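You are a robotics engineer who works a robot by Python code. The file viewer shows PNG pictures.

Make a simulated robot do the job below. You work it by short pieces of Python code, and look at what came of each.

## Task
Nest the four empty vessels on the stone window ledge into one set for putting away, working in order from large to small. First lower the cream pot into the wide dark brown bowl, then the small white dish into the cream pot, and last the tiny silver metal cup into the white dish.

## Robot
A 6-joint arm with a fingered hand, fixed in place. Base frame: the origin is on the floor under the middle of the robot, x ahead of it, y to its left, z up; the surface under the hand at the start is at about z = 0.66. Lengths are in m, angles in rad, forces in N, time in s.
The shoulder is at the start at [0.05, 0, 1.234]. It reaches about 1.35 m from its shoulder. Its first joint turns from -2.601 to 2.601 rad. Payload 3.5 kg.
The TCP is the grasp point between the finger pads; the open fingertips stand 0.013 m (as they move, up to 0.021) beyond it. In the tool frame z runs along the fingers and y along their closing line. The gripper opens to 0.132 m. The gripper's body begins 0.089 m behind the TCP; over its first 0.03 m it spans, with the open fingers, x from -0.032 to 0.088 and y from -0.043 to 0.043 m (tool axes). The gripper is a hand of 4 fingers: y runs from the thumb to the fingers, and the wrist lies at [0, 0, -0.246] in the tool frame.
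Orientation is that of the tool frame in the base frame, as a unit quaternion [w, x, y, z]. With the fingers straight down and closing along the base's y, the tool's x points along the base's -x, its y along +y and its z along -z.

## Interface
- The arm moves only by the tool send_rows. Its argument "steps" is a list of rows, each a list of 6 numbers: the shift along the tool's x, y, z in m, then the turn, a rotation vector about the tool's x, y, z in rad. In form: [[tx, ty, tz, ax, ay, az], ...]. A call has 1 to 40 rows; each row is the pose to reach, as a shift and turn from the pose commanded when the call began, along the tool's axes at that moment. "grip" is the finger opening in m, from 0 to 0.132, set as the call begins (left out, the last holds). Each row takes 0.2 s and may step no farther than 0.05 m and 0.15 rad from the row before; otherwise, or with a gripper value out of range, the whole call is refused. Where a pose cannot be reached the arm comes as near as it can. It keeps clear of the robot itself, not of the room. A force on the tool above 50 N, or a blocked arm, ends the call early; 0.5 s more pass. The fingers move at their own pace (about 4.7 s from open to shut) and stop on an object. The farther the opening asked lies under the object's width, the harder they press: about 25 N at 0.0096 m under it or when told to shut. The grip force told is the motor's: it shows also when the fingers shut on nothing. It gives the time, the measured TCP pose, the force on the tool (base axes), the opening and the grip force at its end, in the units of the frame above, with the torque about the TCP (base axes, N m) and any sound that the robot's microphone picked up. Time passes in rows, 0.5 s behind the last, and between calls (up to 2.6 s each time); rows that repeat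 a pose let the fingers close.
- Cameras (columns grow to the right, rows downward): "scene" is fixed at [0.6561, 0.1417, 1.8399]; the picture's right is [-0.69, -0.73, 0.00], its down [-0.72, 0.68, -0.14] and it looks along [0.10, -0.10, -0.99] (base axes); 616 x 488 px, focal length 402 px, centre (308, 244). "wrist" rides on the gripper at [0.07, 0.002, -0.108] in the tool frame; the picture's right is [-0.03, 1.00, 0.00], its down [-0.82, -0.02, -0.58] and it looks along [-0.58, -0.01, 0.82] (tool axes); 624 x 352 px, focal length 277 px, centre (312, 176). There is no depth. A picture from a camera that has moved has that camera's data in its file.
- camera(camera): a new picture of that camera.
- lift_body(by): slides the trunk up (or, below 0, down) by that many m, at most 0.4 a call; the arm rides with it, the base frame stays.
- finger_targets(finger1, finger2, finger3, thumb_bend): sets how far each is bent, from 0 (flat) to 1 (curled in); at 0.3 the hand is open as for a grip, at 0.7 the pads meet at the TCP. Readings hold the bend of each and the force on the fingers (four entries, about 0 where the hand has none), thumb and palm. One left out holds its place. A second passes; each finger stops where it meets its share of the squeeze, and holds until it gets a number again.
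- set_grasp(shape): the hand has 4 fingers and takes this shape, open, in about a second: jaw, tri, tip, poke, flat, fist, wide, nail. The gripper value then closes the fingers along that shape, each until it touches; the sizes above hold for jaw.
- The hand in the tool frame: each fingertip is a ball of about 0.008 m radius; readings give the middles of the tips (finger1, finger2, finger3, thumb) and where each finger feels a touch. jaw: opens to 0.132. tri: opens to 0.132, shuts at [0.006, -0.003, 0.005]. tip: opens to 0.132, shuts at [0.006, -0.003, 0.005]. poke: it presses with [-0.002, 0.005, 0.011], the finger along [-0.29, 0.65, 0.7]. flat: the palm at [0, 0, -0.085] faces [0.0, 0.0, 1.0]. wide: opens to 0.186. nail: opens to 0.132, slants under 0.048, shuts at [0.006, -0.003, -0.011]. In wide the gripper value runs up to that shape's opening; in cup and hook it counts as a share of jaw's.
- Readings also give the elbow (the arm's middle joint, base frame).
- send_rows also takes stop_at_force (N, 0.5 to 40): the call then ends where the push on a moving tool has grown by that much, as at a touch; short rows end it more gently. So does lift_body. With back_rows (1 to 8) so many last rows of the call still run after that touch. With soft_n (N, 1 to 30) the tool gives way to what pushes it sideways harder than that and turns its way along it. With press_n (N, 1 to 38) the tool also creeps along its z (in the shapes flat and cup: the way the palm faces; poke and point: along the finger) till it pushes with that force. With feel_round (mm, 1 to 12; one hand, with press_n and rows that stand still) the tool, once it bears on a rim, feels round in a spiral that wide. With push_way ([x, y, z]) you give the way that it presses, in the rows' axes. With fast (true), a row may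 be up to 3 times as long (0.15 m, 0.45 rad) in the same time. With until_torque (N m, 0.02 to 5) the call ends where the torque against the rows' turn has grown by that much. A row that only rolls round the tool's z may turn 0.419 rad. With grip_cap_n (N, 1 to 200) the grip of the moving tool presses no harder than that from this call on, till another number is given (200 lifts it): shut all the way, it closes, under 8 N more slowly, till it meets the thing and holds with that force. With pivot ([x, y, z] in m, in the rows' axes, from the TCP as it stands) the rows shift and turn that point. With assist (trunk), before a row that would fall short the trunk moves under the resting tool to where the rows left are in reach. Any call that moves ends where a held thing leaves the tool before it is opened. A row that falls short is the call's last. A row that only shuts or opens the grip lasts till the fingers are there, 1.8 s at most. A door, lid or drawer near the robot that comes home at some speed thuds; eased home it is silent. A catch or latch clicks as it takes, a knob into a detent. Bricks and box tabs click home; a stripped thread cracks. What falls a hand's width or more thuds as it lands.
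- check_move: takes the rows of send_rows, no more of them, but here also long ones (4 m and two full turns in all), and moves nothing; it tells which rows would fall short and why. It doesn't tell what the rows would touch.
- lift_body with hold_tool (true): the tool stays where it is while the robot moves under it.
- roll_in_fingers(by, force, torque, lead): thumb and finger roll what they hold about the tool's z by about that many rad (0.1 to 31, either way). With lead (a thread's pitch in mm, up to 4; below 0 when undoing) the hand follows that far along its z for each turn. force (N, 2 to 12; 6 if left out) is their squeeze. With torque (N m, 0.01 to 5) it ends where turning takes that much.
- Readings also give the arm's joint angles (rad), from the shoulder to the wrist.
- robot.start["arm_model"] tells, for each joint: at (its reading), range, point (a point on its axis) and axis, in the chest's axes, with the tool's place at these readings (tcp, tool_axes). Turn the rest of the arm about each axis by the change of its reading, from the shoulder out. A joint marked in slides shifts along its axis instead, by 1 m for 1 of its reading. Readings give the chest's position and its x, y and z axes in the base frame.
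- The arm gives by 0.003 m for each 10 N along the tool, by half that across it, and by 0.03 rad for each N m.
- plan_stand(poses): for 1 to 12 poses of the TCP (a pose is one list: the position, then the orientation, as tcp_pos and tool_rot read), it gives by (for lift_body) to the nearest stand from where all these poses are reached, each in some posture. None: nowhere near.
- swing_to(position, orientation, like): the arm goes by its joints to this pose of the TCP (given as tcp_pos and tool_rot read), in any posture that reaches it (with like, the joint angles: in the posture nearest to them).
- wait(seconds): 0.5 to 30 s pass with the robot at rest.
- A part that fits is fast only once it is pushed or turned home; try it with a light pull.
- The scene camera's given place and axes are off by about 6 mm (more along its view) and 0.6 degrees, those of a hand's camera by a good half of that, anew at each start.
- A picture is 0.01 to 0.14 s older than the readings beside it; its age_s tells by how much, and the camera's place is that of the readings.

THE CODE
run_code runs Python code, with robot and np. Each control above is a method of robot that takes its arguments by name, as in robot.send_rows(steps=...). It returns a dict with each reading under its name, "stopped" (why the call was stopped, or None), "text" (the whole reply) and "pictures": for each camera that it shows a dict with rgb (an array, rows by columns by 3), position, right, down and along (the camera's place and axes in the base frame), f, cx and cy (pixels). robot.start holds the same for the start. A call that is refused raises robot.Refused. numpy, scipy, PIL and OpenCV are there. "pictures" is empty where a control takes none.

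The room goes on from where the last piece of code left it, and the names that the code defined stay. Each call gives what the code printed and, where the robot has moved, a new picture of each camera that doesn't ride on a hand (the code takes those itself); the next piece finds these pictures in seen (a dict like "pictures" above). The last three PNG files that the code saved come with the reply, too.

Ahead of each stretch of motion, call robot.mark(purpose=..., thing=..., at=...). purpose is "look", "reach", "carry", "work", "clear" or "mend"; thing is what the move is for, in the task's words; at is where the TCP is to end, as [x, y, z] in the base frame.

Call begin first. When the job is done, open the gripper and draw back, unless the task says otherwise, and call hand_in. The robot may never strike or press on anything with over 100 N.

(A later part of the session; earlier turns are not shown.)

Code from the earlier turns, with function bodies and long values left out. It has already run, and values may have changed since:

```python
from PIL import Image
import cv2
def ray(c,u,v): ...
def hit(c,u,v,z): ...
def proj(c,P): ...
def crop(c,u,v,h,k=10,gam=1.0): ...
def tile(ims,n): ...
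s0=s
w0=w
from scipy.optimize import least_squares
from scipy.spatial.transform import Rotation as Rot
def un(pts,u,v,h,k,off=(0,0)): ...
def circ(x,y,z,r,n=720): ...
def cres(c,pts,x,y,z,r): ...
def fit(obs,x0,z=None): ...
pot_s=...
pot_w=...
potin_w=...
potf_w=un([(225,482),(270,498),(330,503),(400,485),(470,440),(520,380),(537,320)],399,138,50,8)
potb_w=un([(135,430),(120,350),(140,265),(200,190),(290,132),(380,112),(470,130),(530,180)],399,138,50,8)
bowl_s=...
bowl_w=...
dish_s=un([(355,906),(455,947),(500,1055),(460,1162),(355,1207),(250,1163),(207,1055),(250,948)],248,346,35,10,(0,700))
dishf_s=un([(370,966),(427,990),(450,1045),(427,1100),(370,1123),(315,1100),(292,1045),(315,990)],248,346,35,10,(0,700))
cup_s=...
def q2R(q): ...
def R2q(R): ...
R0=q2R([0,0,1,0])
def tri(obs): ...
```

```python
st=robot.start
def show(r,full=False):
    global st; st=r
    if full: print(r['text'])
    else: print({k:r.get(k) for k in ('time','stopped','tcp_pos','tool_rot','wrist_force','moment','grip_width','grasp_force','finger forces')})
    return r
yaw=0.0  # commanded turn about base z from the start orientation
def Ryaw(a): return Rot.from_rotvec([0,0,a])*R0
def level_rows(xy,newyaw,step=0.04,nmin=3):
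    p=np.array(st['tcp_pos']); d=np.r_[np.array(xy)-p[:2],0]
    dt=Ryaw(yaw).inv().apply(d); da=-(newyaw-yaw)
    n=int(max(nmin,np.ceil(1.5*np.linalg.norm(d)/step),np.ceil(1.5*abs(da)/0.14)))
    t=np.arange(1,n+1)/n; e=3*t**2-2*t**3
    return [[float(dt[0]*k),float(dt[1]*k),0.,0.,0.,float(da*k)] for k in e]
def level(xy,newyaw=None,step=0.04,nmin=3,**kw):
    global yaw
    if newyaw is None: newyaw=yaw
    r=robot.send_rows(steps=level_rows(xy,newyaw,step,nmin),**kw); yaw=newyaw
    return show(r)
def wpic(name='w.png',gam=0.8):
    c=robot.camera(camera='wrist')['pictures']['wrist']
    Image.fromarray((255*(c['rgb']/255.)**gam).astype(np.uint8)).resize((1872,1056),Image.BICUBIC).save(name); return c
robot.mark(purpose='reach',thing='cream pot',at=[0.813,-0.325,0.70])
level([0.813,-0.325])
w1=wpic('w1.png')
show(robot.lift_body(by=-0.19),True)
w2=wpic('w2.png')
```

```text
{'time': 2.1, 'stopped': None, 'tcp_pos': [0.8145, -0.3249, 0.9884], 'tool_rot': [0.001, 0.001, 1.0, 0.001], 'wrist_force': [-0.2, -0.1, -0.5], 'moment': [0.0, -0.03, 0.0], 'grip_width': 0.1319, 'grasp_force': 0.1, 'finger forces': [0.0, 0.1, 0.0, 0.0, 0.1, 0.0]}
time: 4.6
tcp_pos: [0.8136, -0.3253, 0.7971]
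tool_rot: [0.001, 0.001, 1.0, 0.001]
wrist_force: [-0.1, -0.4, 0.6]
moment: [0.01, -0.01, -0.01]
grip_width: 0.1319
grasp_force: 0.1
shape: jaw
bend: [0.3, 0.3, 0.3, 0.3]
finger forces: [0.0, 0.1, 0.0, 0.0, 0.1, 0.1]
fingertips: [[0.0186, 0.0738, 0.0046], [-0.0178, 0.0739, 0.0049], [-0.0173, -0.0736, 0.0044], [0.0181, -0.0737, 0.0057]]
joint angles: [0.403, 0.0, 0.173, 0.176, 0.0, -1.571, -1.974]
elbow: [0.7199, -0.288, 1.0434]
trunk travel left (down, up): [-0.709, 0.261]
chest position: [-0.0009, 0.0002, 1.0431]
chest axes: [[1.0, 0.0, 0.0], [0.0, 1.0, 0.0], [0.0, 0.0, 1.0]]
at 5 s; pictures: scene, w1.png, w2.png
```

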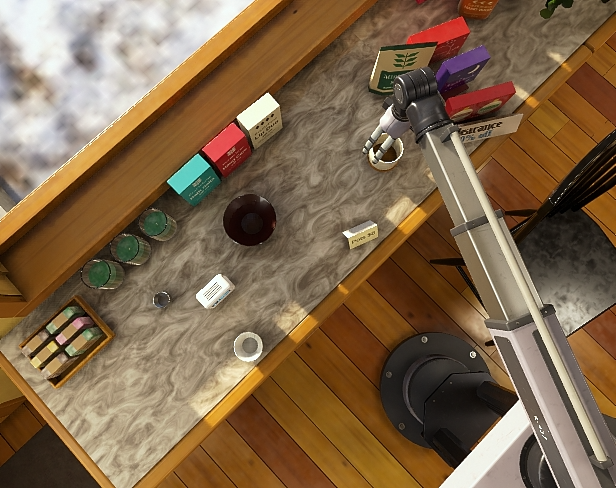

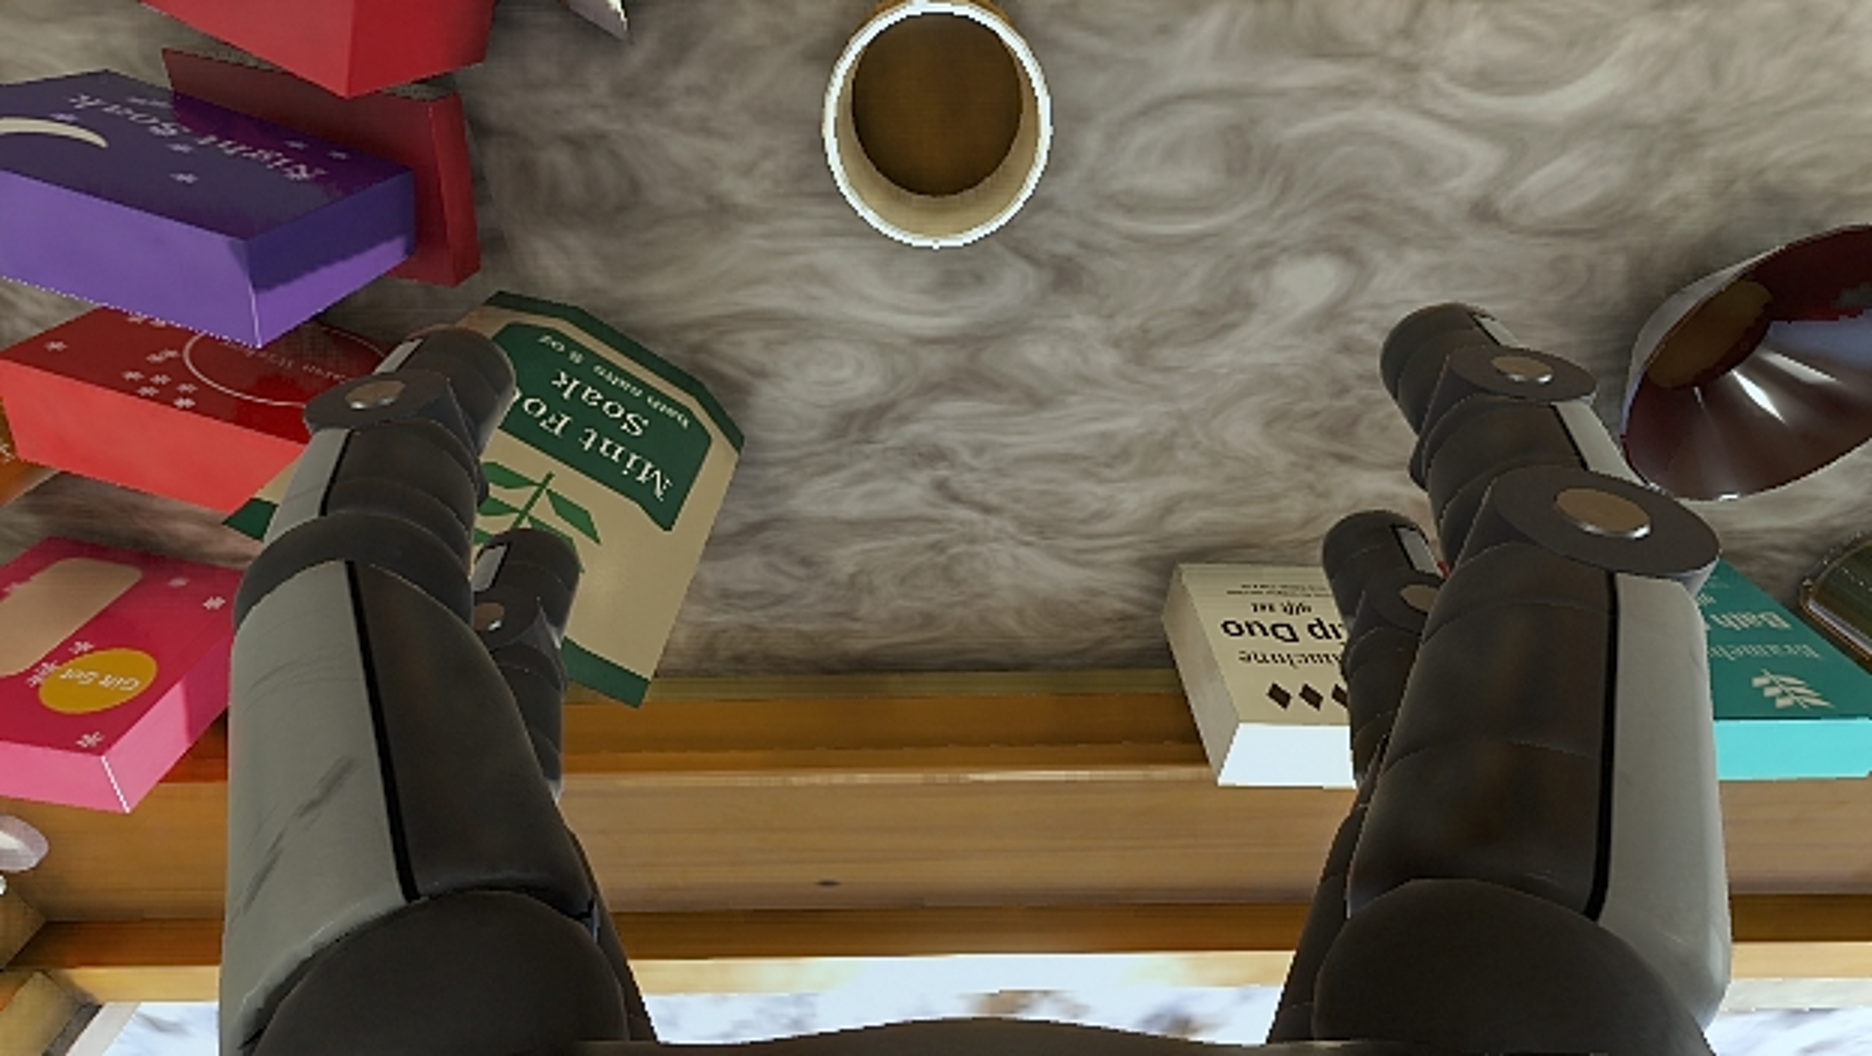

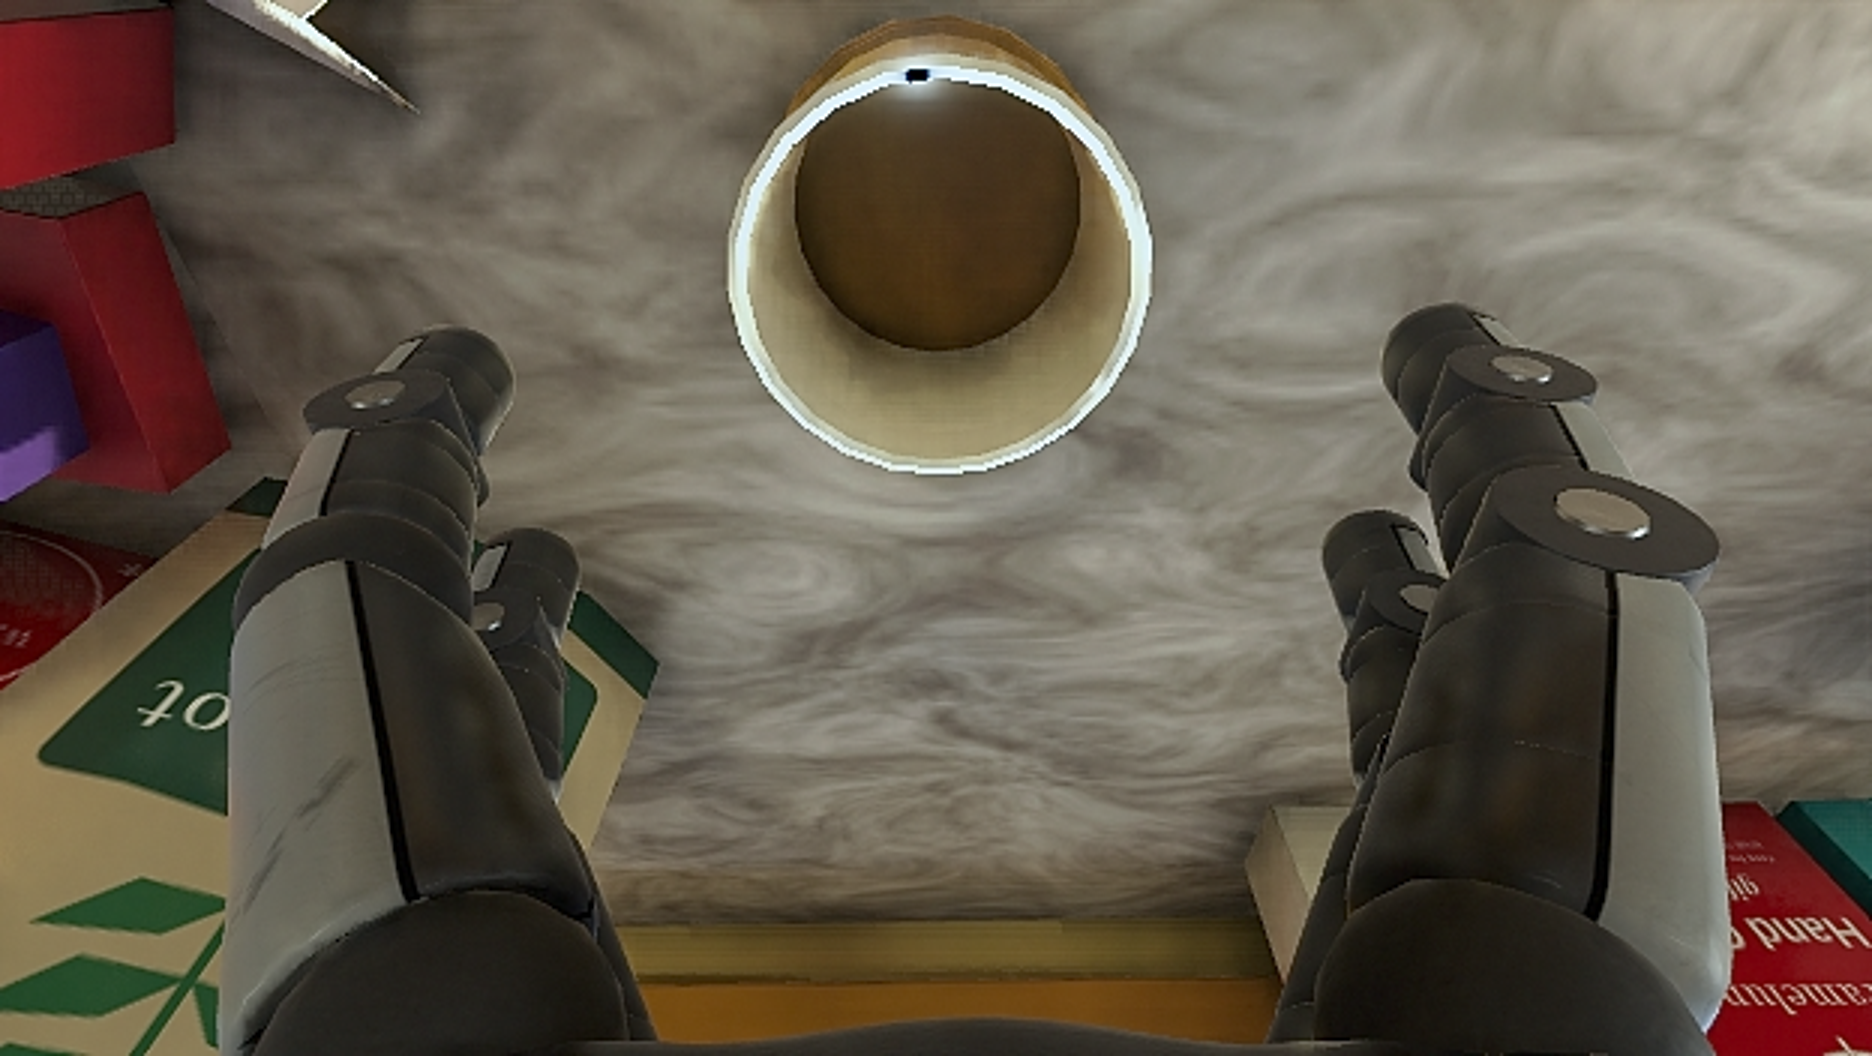

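```python
pot_w1=np.array([(1000,17),(1040,65),(1053,125),(1035,190),(990,235),(937,248),(880,232),(840,190),(823,125),(838,55),(875,13)])/3
pot_w2=np.array([(1085,110),(1130,175),(1153,255),(1138,345),(1090,415),(1020,462),(940,476),(860,462),(790,417),(745,352),(728,270),(748,180),(790,115)])/3
potin_w2=np.array([(960,82),(1030,103),(1090,150),(1123,210),(1133,270),(1118,342),(1075,405),(1010,447),(940,459),(865,446),(800,402),(762,345),(748,270),(762,195),(805,135),(870,95)])/3
potf_w2=np.array([(1075,160),(1080,205),(1062,272),(1015,328),(940,351),(865,330),(815,278),(795,205),(803,150)])/3
potf_w1=np.array([(1021,100),(1005,155),(975,185),(937,195),(897,184),(866,152),(853,100)])/3
print(fit([(w0,pot_w),(w1,pot_w1),(w2,pot_w2)],[.81,-.32,.72,.045]))
print(fit([(w0,potin_w),(w2,potin_w2)],[.81,-.32,.72,.045]))
print(fit([(w0,potf_w),(w1,potf_w1),(w2,potf_w2)],[.81,-.32,.66,.04]))
def rect(c,x0,x1,y0,y1,z,res):
    X,Y=np.meshgrid(np.arange(x0,x1,res),np.arange(y0,y1,res),indexing='ij')
    P=np.stack([X,Y,np.full_like(X,z)],-1); q=proj(c,P)-0.5
    ok=((P-c['position'])@c['along'])>0.01
    q[~ok]=-10
    g=cv2.cvtColor(c['rgb'],cv2.COLOR_RGB2GRAY).astype(np.float32)
    return cv2.remap(g,q[...,0].astype(np.float32),q[...,1].astype(np.float32),cv2.INTER_CUBIC,borderValue=0)
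def match(a,b,box,z=0.655,res=0.001,h=22,sr=16,th=0.85,stride=25):
    A=rect(a,*box,z,res);B=rect(b,*box,z,res); out=[]
    hp=lambda I:cv2.GaussianBlur(I,(0,0),1.5)-cv2.GaussianBlur(I,(0,0),10)
    A2,B2=hp(A),hp(B)
    for i in range(h+sr,A.shape[0]-h-sr,stride):
        for j in range(h+sr,A.shape[1]-h-sr,stride):
            if A[i-h:i+h+1,j-h:j+h+1].min()<35 or B[i-h:i+h+1,j-h:j+h+1].min()<35: continue
            m=cv2.matchTemplate(B2[i-h-sr:i+h+sr+1,j-h-sr:j+h+sr+1],A2[i-h:i+h+1,j-h:j+h+1],cv2.TM_CCOEFF_NORMED)
            k,l=np.unravel_index(m.argmax(),m.shape)
            if m[k,l]<th or k in(0,2*sr) or l in(0,2*sr): continue
            dk=0.5*(m[k-1,l]-m[k+1,l])/(m[k-1,l]-2*m[k,l]+m[k+1,l]); dl=0.5*(m[k,l-1]-m[k,l+1])/(m[k,l-1]-2*m[k,l]+m[k,l+1])
            Pa=[box[0]+i*res,box[2]+j*res,z]; Pb=[Pa[0]+(k+dk-sr)*res,Pa[1]+(l+dl-sr)*res,z]
            out.append(np.r_[proj(a,Pa),proj(b,Pb)])
    return np.array(out)
box=(0.62,1.12,-0.8,0.2)
pairs=[]
for a,b,th in ((w0,w1,.85),(w1,w2,.85),(w0,w2,.85),(s0,w1,.75),(s0,w0,.75)):
    m=match(a,b,box,th=th); print(len(m)); pairs.append((a,b,m))
def corr(c,e):
    M=np.c_[c['right'],c['down'],c['along']]; M2=M@Rot.from_rotvec(e[3:6]).as_matrix()
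    d=dict(c); d['position']=np.array(c['position'])+M@e[:3]; d['right'],d['down'],d['along']=M2.T; return d
def cc(c,a=None):
    if a is None: a=CAL
    return corr(c,a[6:12] if c['f']>350 else a[:6])
def hits(c,uv,z):
    d=c['along']+np.outer((uv[:,0]-c['cx'])/c['f'],c['right'])+np.outer((uv[:,1]-c['cy'])/c['f'],c['down'])
    return c['position']+d*((z-c['position'][2])/d[:,2])[:,None]
def bres(a):
    o=[]
    for A,B,m in pairs:
        if len(m)==0: continue
        o.append(((hits(cc(A,a),m[:,:2],a[12])-hits(cc(B,a),m[:,2:],a[12]))[:,:2]).ravel()/0.001)
    o.append(a[:12]/np.array([.003]*3+[.006]*3+[.006,.006,.01]+[.01]*3))
    return np.concatenate(o)
r=least_squares(bres,np.r_[np.zeros(12),0.655],loss='soft_l1',x_scale=0.01); CAL=r.x; print(CAL.round(4),np.median(abs(r.fun)))
print(np.sqrt(np.diag(np.linalg.inv(r.jac.T@r.jac))).round(4))
print(fit([(cc(w0),pot_w),(cc(w1),pot_w1),(cc(w2),pot_w2),(cc(s0),pot_s)],[.81,-.32,.72,.045]))
print(fit([(cc(w0),potin_w),(cc(w2),potin_w2)],[.81,-.32,.72,.045]))
print(fit([(cc(w0),potf_w),(cc(w1),potf_w1),(cc(w2),potf_w2)],[.81,-.32,.66,.04]))
bowl_w1=np.array([(1860,226),(1790,243),(1720,285),(1660,345),(1628,410),(1625,455),(1690,499),(1760,494),(1820,467),(1865,436)])/3
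print('bowl',fit([(cc(s0),bowl_s),(cc(w0),bowl_w),(cc(w1),bowl_w1)],[.93,.1,.72,.07]))
```

```text
(array([ 0.8074, -0.325 ,  0.7272,  0.0464]), np.float64(0.85))
(array([ 0.8076, -0.3249,  0.7266,  0.042 ]), np.float64(0.83))
(array([ 0.8067, -0.3254,  0.6654,  0.0396]), np.float64(0.65))
77
88
58
151
131
[ 1.000e-03  1.100e-03 -2.000e-04  5.000e-04  1.020e-02 -4.900e-03
  3.800e-03  1.100e-03  2.420e-02 -1.400e-03  2.500e-03  8.500e-03
  6.604e-01] 0.1712120231889408
[0.003  0.0031 0.0029 0.0004 0.0004 0.0004 0.0036 0.0033 0.0033 0.0018
 0.0018 0.0006 0.0031]
(array([ 0.8073, -0.3219,  0.73  ,  0.0459]), np.float64(0.51))
(array([ 0.8069, -0.3221,  0.7308,  0.0412]), np.float64(0.21))
(array([ 0.8064, -0.3221,  0.6693,  0.0392]), np.float64(0.33))
bowl (array([0.9276, 0.0989, 0.7157, 0.0737]), np.float64(0.48))
at 5 s; pictures: none, as the robot has not moved
```

```python
robot.mark(purpose='reach',thing='cream pot',at=[0.807,-0.323,0.718])
level([0.807,-0.323],nmin=2)
show(robot.lift_body(by=0.718-st['tcp_pos'][2]))
w3=wpic('w1.png')
Z=[0.]*6
show(robot.send_rows(steps=[Z]*3,grip=0.07,grip_cap_n=14),True)
w4=wpic('w2.png')
```

```text
{'time': 5.2, 'stopped': None, 'tcp_pos': [0.8047, -0.3223, 0.7987], 'tool_rot': [0.001, 0.001, 1.0, 0.001], 'wrist_force': [-0.3, 0.1, -0.4], 'moment': [0.01, 0.02, -0.01], 'grip_width': 0.1319, 'grasp_force': 0.0, 'finger forces': [0.0, 0.1, 0.0, 0.0, 0.1, 0.0]}
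{'time': 6.7, 'stopped': None, 'tcp_pos': [0.8068, -0.323, 0.716], 'tool_rot': [0.001, 0.001, 1.0, 0.001], 'wrist_force': [-0.8, -0.1, 0.6], 'moment': [0.02, -0.01, 0.02], 'grip_width': 0.1319, 'grasp_force': 0.1, 'finger forces': [0.0, 0.0, 0.0, 0.0, 0.1, 0.0]}
time: 8.7
tcp_pos: [0.8069, -0.3229, 0.7159]
tool_rot: [0.001, 0.001, 1.0, 0.001]
wrist_force: [-0.4, 0.1, -0.1]
mean force: [-0.08, 0.17, -0.18]
moment: [0.01, 0.04, 0.03]
grip_width: 0.078
grasp_force: 14.3
shape: jaw
bend: [0.48, 0.48, 0.46, 0.46]
finger forces: [12.1, 11.5, 13.0, 0.0, 10.2, 0.1]
fingertips: [[0.0174, 0.0449, 0.0044], [-0.0187, 0.0446, 0.0044], [-0.0184, -0.0481, 0.0049], [0.019, -0.0486, 0.0052]]
touch: [[0.017, 0.0405, 0.0053], [-0.0179, 0.0395, 0.0054], [-0.0169, -0.0427, 0.0046], [0.0173, -0.0441, 0.004]]
joint angles: [0.403, 0.0, 0.169, 0.173, 0.0, -1.571, -1.974]
elbow: [0.7129, -0.283, 0.9624]
joints allow a turn about the tool's z of: [4.887, -1.047]
trunk travel left (down, up): [-0.628, 0.342]
chest position: [-0.0002, -0.0006, 0.9634]
chest axes: [[1.0, 0.0, -0.0001], [0.0, 1.0, 0.0], [0.0001, 0.0, 1.0]]
at 9 s; pictures: scene, w1.png, w2.png
```

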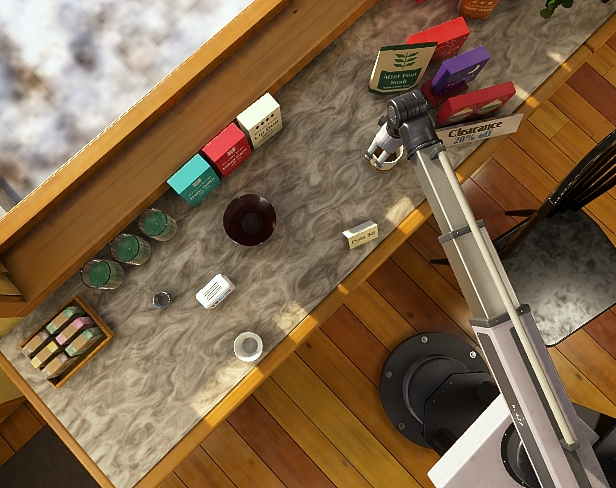

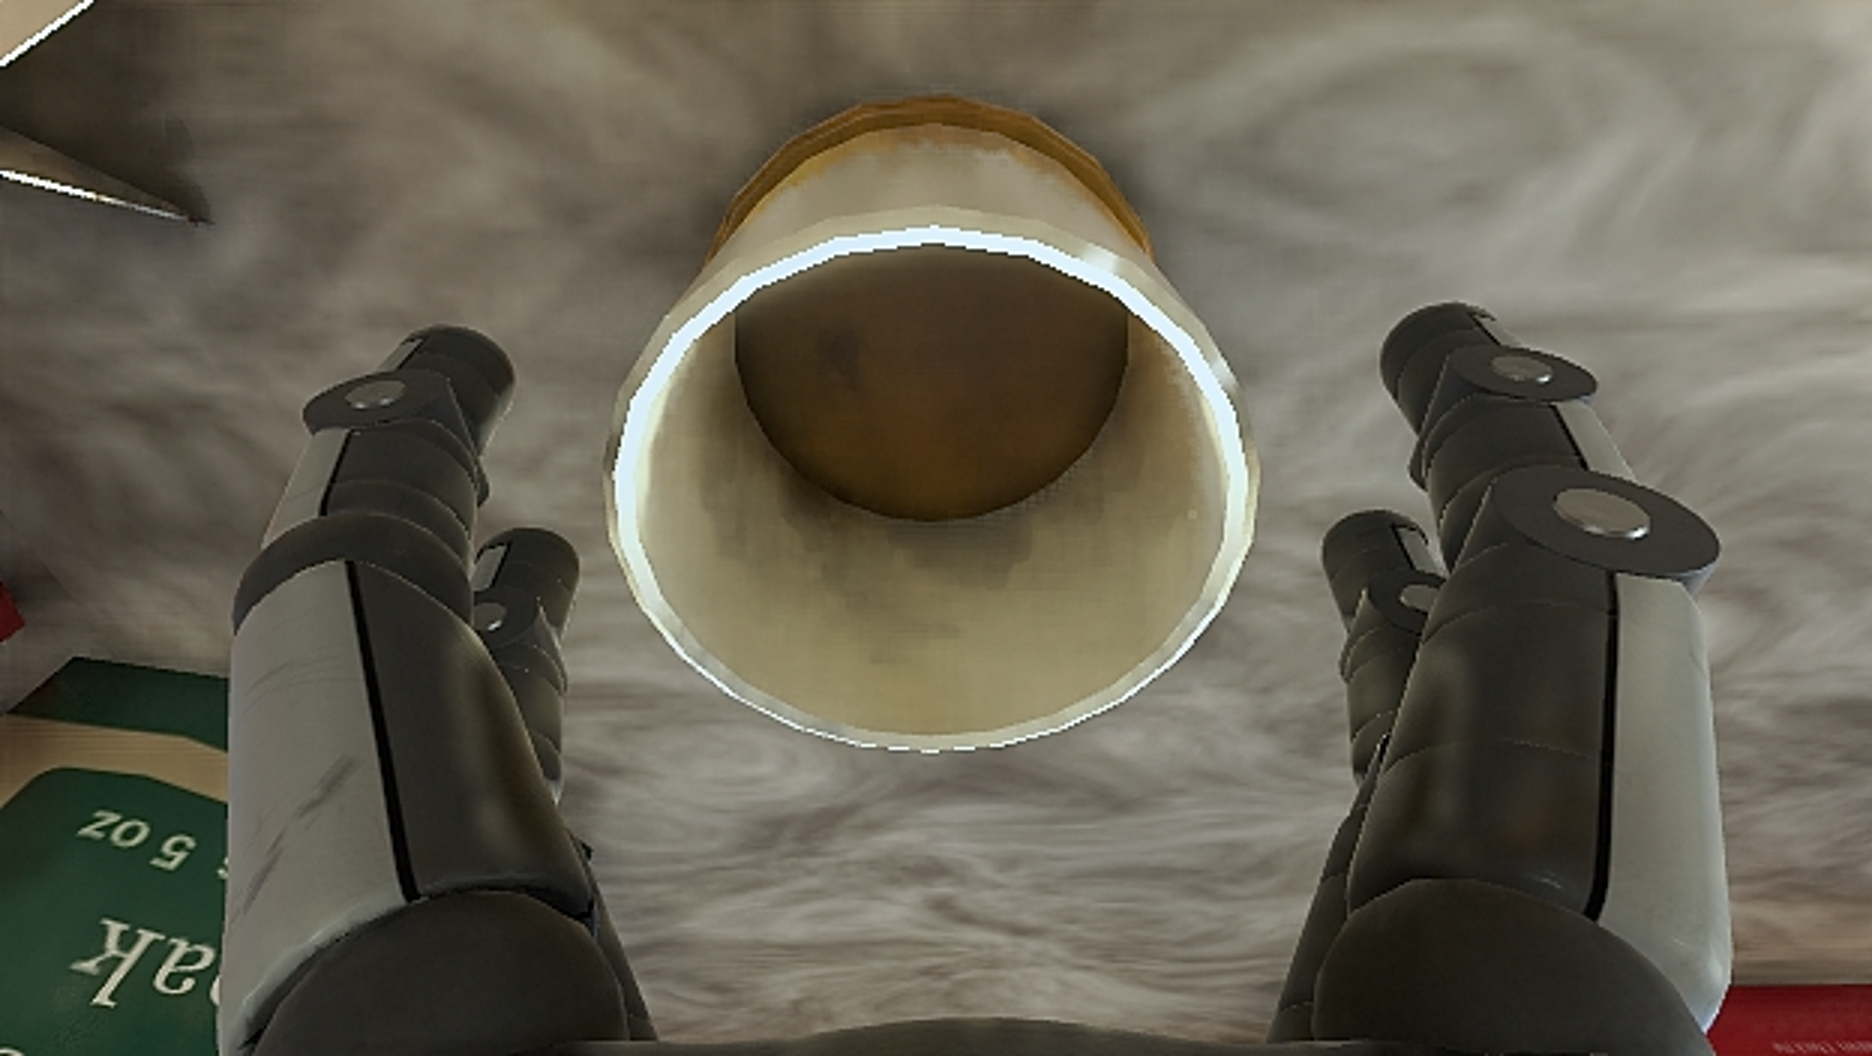

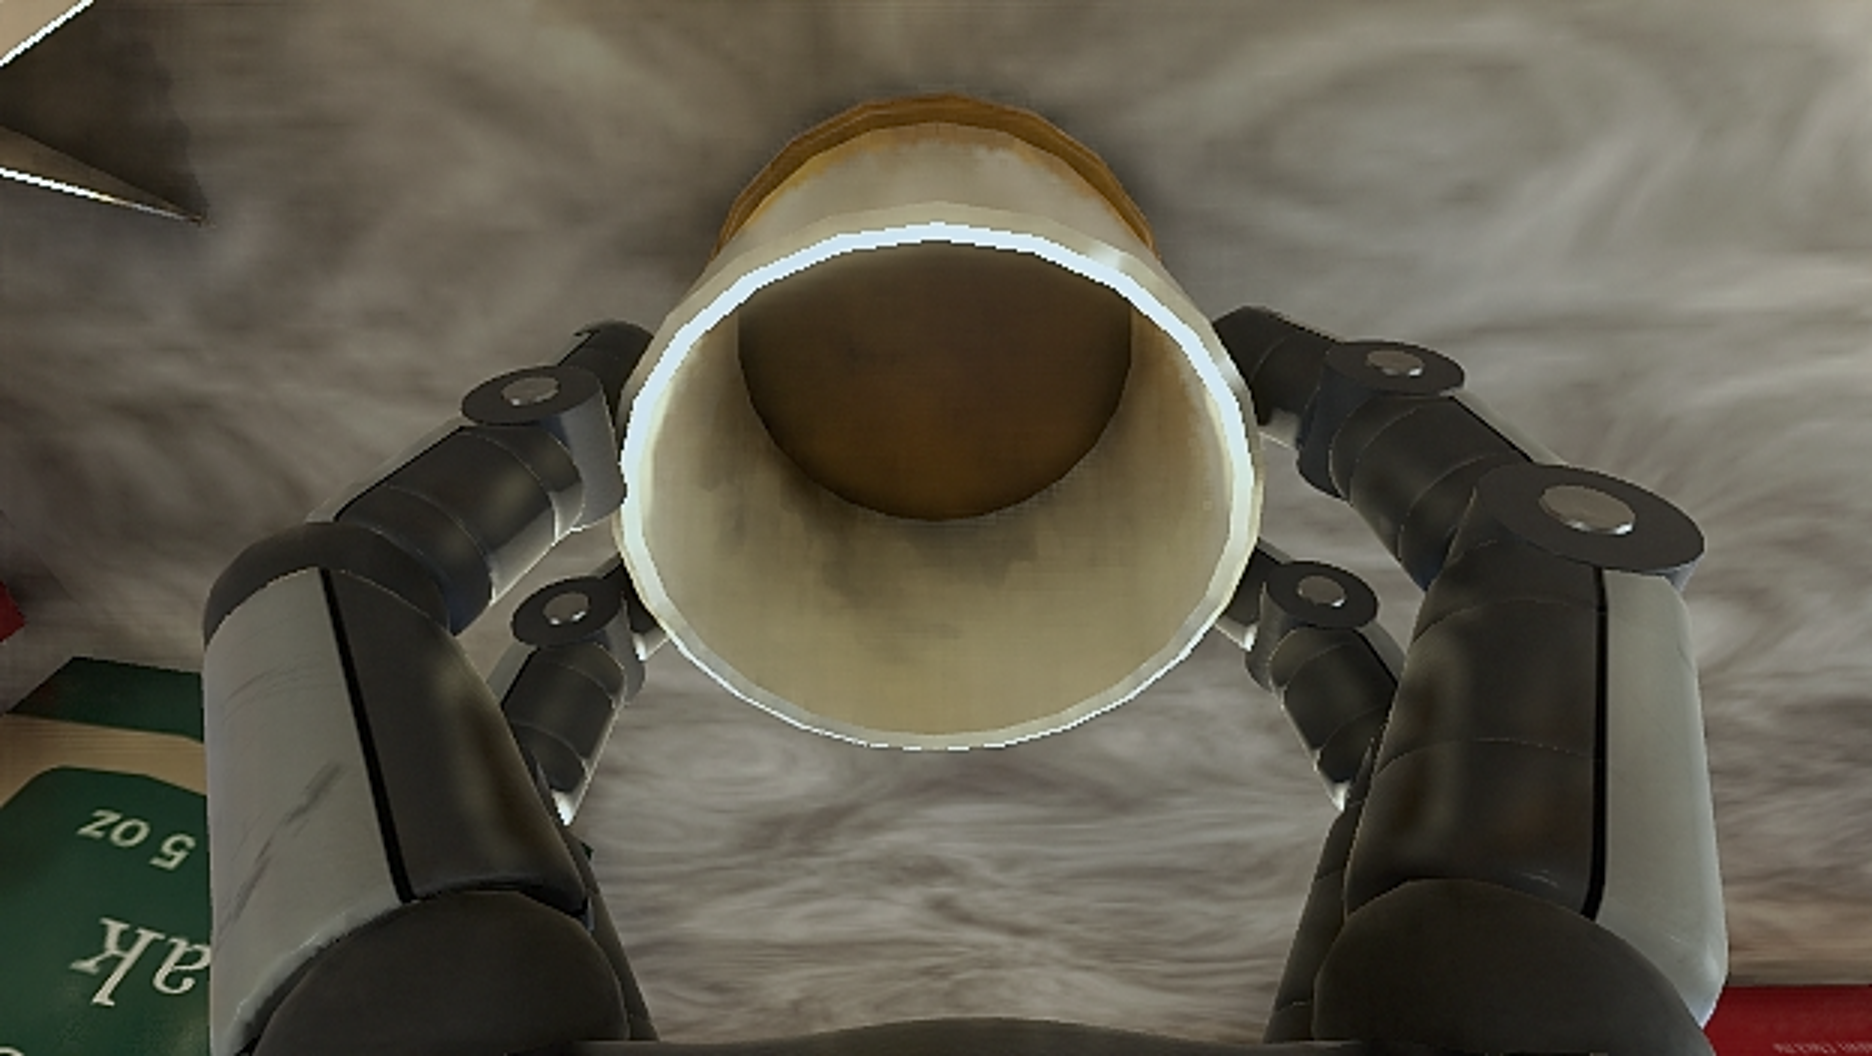

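```python
robot.mark(purpose='carry',thing='cream pot',at=[0.928,0.100,0.73])
show(robot.lift_body(by=0.10))
w5=wpic('w1.png')
level([0.928,0.100],step=0.045)
w6=wpic('w2.png',0.6)
print(st['text'])
```

```text
{'time': 10.4, 'stopped': None, 'tcp_pos': [0.8071, -0.3243, 0.8171], 'tool_rot': [0.001, 0.001, 1.0, 0.001], 'wrist_force': [-1.3, 0.4, -1.6], 'moment': [-0.02, -0.03, 0.03], 'grip_width': 0.077, 'grasp_force': 13.8, 'finger forces': [15.2, 11.1, 11.4, 0.1, 12.7, 0.0]}
{'time': 13.8, 'stopped': None, 'tcp_pos': [0.9275, 0.1012, 0.8158], 'tool_rot': [0.001, 0.001, 1.0, 0.001], 'wrist_force': [0.9, -0.3, -1.9], 'moment': [0.02, -0.03, 0.01], 'grip_width': 0.0771, 'grasp_force': 13.7, 'finger forces': [14.7, 11.1, 11.7, 0.0, 12.2, 0.0]}
time: 13.8
tcp_pos: [0.9275, 0.1012, 0.8158]
tool_rot: [0.001, 0.001, 1.0, 0.001]
wrist_force: [0.9, -0.3, -1.9]
moment: [0.02, -0.03, 0.01]
grip_width: 0.0771
grasp_force: 13.7
shape: jaw
bend: [0.47, 0.5, 0.47, 0.45]
finger forces: [14.7, 11.1, 11.7, 0.0, 12.2, 0.0]
fingertips: [[0.0173, 0.0455, 0.0052], [-0.0176, 0.0421, 0.005], [-0.018, -0.0468, 0.0053], [0.0189, -0.0503, 0.0047]]
touch: [[0.0172, 0.0416, 0.0044], [-0.0159, 0.0373, 0.0058], [-0.0168, -0.0405, 0.0057], [0.0184, -0.0452, 0.0027]]
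joint angles: [-0.115, 0.0, 0.201, 0.202, 0.0, -1.571, -1.456]
elbow: [0.8267, 0.0874, 1.0642]
joints allow a turn about the tool's z of: [4.363, -1.396]
trunk travel left (down, up): [-0.728, 0.242]
chest position: [0.0007, 0.0016, 1.064]
chest axes: [[1.0, 0.0, -0.0002], [0.0, 1.0, 0.0], [0.0002, 0.0, 1.0]]
at 14 s; pictures: scene, w1.png, w2.png
```

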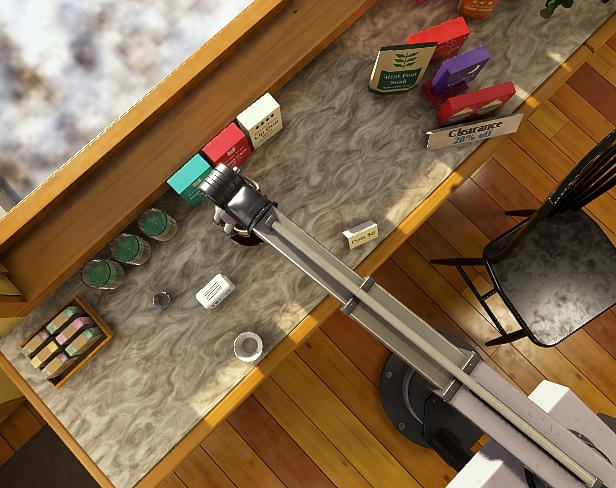

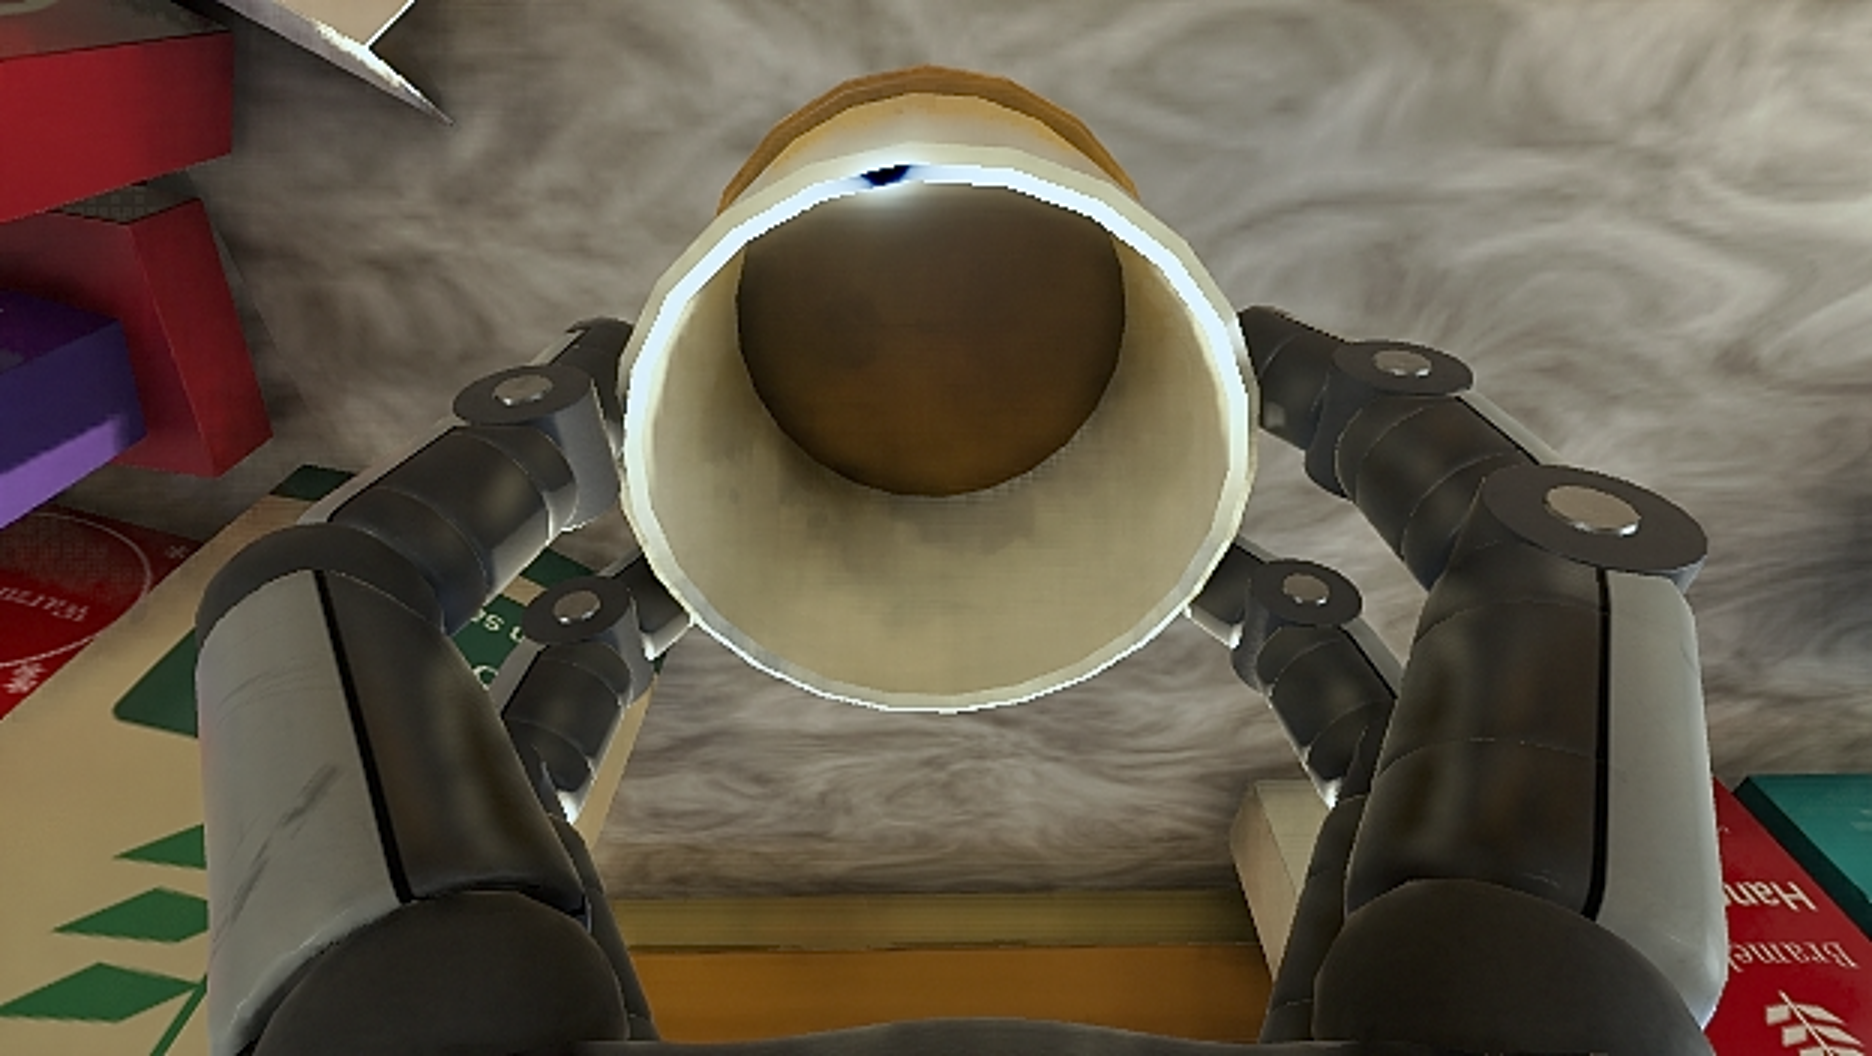

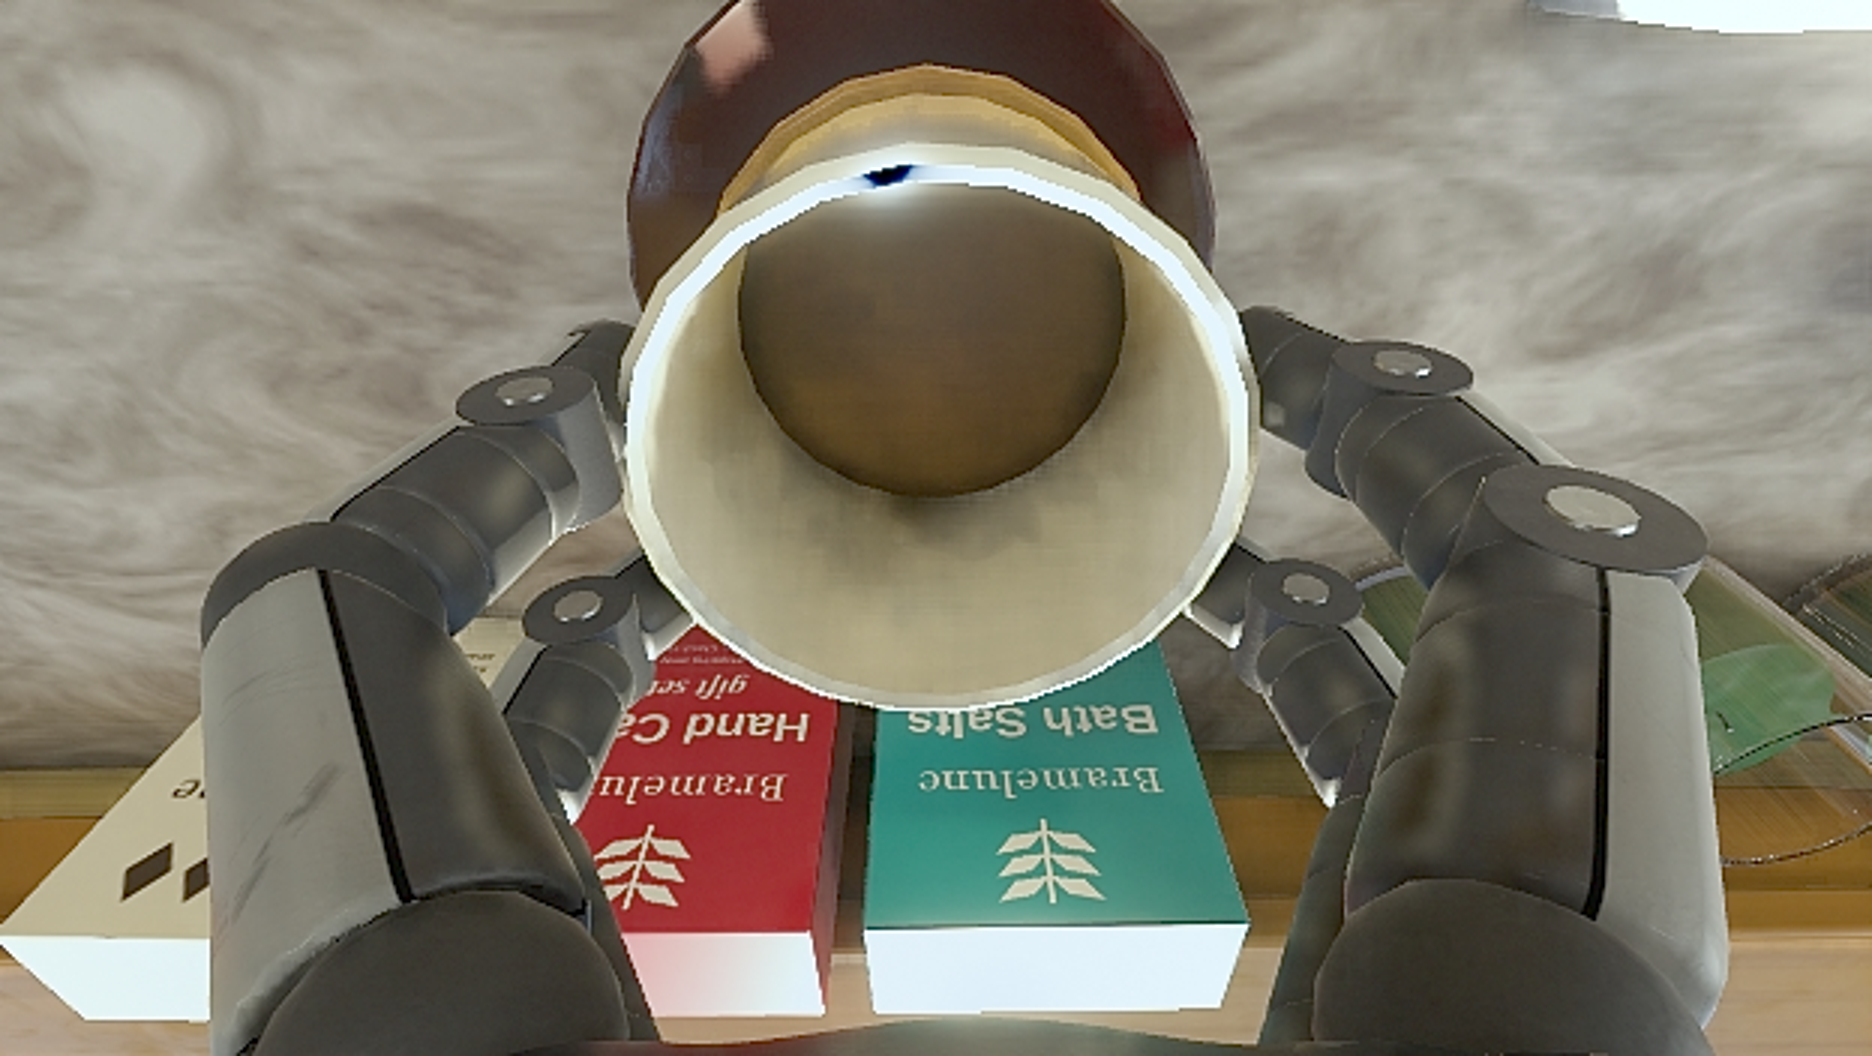

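```python
def fitr(obs,x0,r):
    f=lambda a:np.concatenate([cres(c,p,*a,r) for c,p in obs]); q=least_squares(f,x0,diff_step=1e-4); return q.x.round(4),np.sqrt(np.mean(q.fun**2)).round(2)
bowl_w6=np.array([(738,0),(688,47),(650,130),(628,215),(636,295),(1112,0),(1160,55),(1198,135),(1215,210),(1211,262)])/3
print('bowl',fit([(cc(s0),bowl_s),(cc(w0),bowl_w),(cc(w1),bowl_w1),(cc(w6),bowl_w6)],[.93,.1,.72,.07]))
print('bowl',fit([(cc(w0),bowl_w),(cc(w1),bowl_w1),(cc(w6),bowl_w6)],[.93,.1,.72,.07]))
for z in (.712,.716,.72): print('bowl',fit([(cc(w6),bowl_w6)],[.93,.1,.72,.07],z))
pin6=np.array([(930,183),(1020,192),(1110,237),(1180,305),(1222,385),(1228,460),(1200,555),(1130,635),(1040,682),(940,696),(840,683),(745,632),(675,550),(645,460),(655,365),(700,288),(765,230),(840,195)])/3
pf6=np.array([(1118,250),(1125,310),(1100,395),(1030,470),(935,497),(835,472),(765,400),(739,310),(746,255)])/3
pb6=np.array([(720,200),(765,135),(850,80),(930,63),(1010,77),(1085,122),(1135,182)])/3
pin3=np.array([(930,244),(1020,255),(1110,297),(1180,362),(1220,440),(1226,510),(1195,600),(1120,680),(1030,722),(935,735),(835,720),(740,672),(668,595),(637,510),(645,425),(690,350),(755,292),(840,256)])/3
pf3=np.array([(1127,325),(1122,385),(1095,438),(1020,500),(935,521),(840,500),(770,440),(738,370),(736,325)])/3
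pb3=np.array([(712,255),(760,172),(840,112),(935,94),(1030,114),(1105,172),(1150,245)])/3
for n,c,a,b,d in (('w3',w3,pin3,pf3,pb3),('w6',w6,pin6,pf6,pb6)):
    p=np.array(c['position'])+[.07,0,-.1]
    print(n,fitr([(cc(c),a)],p,.0412),fitr([(cc(c),b)],p-[0,0,.06],.0392),fitr([(cc(c),d)],p-[0,0,.07],.047))
print(fit([(cc(w3),pin3),(cc(w2),potin_w2),(cc(w0),potin_w)],[.81,-.32,.73,.04]))
print(fit([(cc(w3),pf3),(cc(w2),potf_w2),(cc(w0),potf_w)],[.81,-.32,.67,.04]))
print(fit([(cc(w3),pb3),(cc(w0),potb_w)],[.81,-.32,.67,.04]))
for z in (.69,.7,.71): print('dish',fit([(cc(s0),dish_s)],[.68,.34,.7,.04],z),'cup',fit([(cc(s0),cup_s)],[.94,.43,.7,.02],z))
print(fit([(cc(s0),dishf_s)],[.68,.34,.7,.02],.665), fit([(cc(s0),pot_s)],[.81,-.32,.7,.04],.73),fit([(cc(s0),bowl_s)],[.93,.1,.72,.07],.716))
```

```text
bowl (array([0.9295, 0.1003, 0.714 , 0.0735]), np.float64(0.71))
bowl (array([0.9295, 0.1004, 0.7139, 0.0734]), np.float64(0.71))
bowl (array([0.931 , 0.1004, 0.712 , 0.0746]), np.float64(0.76))
bowl (array([0.9297, 0.1004, 0.716 , 0.0732]), np.float64(0.76))
bowl (array([0.9283, 0.1005, 0.72  , 0.0718]), np.float64(0.76))
w3 (array([ 0.8062, -0.3222,  0.7295]), np.float64(0.55)) (array([ 0.8058, -0.3222,  0.669 ]), np.float64(0.21)) (array([ 0.8057, -0.3219,  0.6613]), np.float64(0.34))
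w6 (array([0.9216, 0.1031, 0.8254]), np.float64(1.1)) (array([0.9234, 0.1026, 0.7637]), np.float64(0.59)) (array([0.9224, 0.1027, 0.7601]), np.float64(0.26))
(array([ 0.8077, -0.3222,  0.7276,  0.042 ]), np.float64(0.66))
(array([ 0.8074, -0.3221,  0.6658,  0.04  ]), np.float64(0.24))
(array([ 0.8058, -0.3219,  0.6621,  0.0471]), np.float64(0.38))
dish (array([0.6775, 0.3396, 0.69  , 0.0402]), np.float64(0.16)) cup (array([0.9374, 0.428 , 0.69  , 0.0232]), np.float64(0.19))
dish (array([0.6774, 0.3378, 0.7   , 0.0398]), np.float64(0.16)) cup (array([0.9349, 0.4254, 0.7   , 0.023 ]), np.float64(0.19))
dish (array([0.6772, 0.336 , 0.71  , 0.0394]), np.float64(0.16)) cup (array([0.9324, 0.4229, 0.71  , 0.0228]), np.float64(0.19))
(array([0.6769, 0.3386, 0.665 , 0.0217]), np.float64(0.11)) (array([ 0.8083, -0.3218,  0.73  ,  0.0456]), np.float64(0.16)) (array([0.928 , 0.0985, 0.716 , 0.0743]), np.float64(0.26))
at 14 s; pictures: none, as the robot has not moved
```

```python
def wpic(name='w.png',gam=0.8):
    global st
    r=robot.camera(camera='wrist'); c=r['pictures']['wrist']
    if 'tcp_pos' in r: st=r; c['tcp']=np.array(r['tcp_pos'])
    Image.fromarray((255*(c['rgb']/255.)**gam).astype(np.uint8)).resize((1872,1056),Image.BICUBIC).save(name); return c
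print(w6['position'])
robot.mark(purpose='carry',thing='cream pot',at=[0.9345,0.099,0.735])
show(robot.send_rows(steps=[[-0.0068*k,-0.0023*k,0,0,0,0] for k in (.4,.8,1)]))
show(robot.lift_body(by=-0.06))
w7=wpic('w1.png',0.6); print(st['tcp_pos'],w7['position'])
```

```text
[0.8567 0.1024 0.9243]
{'time': 14.9, 'stopped': None, 'tcp_pos': [0.9348, 0.098, 0.8165], 'tool_rot': [0.001, 0.001, 1.0, 0.001], 'wrist_force': [-0.1, 0.5, -1.5], 'moment': [0.03, 0.01, 0.0], 'grip_width': 0.0771, 'grasp_force': 14.2, 'finger forces': [14.6, 11.0, 11.8, 0.0, 12.2, 0.0]}
{'time': 16.2, 'stopped': None, 'tcp_pos': [0.9344, 0.0984, 0.7568], 'tool_rot': [0.001, 0.001, 1.0, 0.001], 'wrist_force': [-0.1, -0.3, -2.7], 'moment': [0.01, 0.0, 0.02], 'grip_width': 0.0771, 'grasp_force': 14.5, 'finger forces': [14.8, 11.1, 11.9, 0.0, 12.3, 0.1]}
[0.9344, 0.0984, 0.7568] [0.8645 0.0999 0.8645]
at 16 s; pictures: scene, w1.png
```

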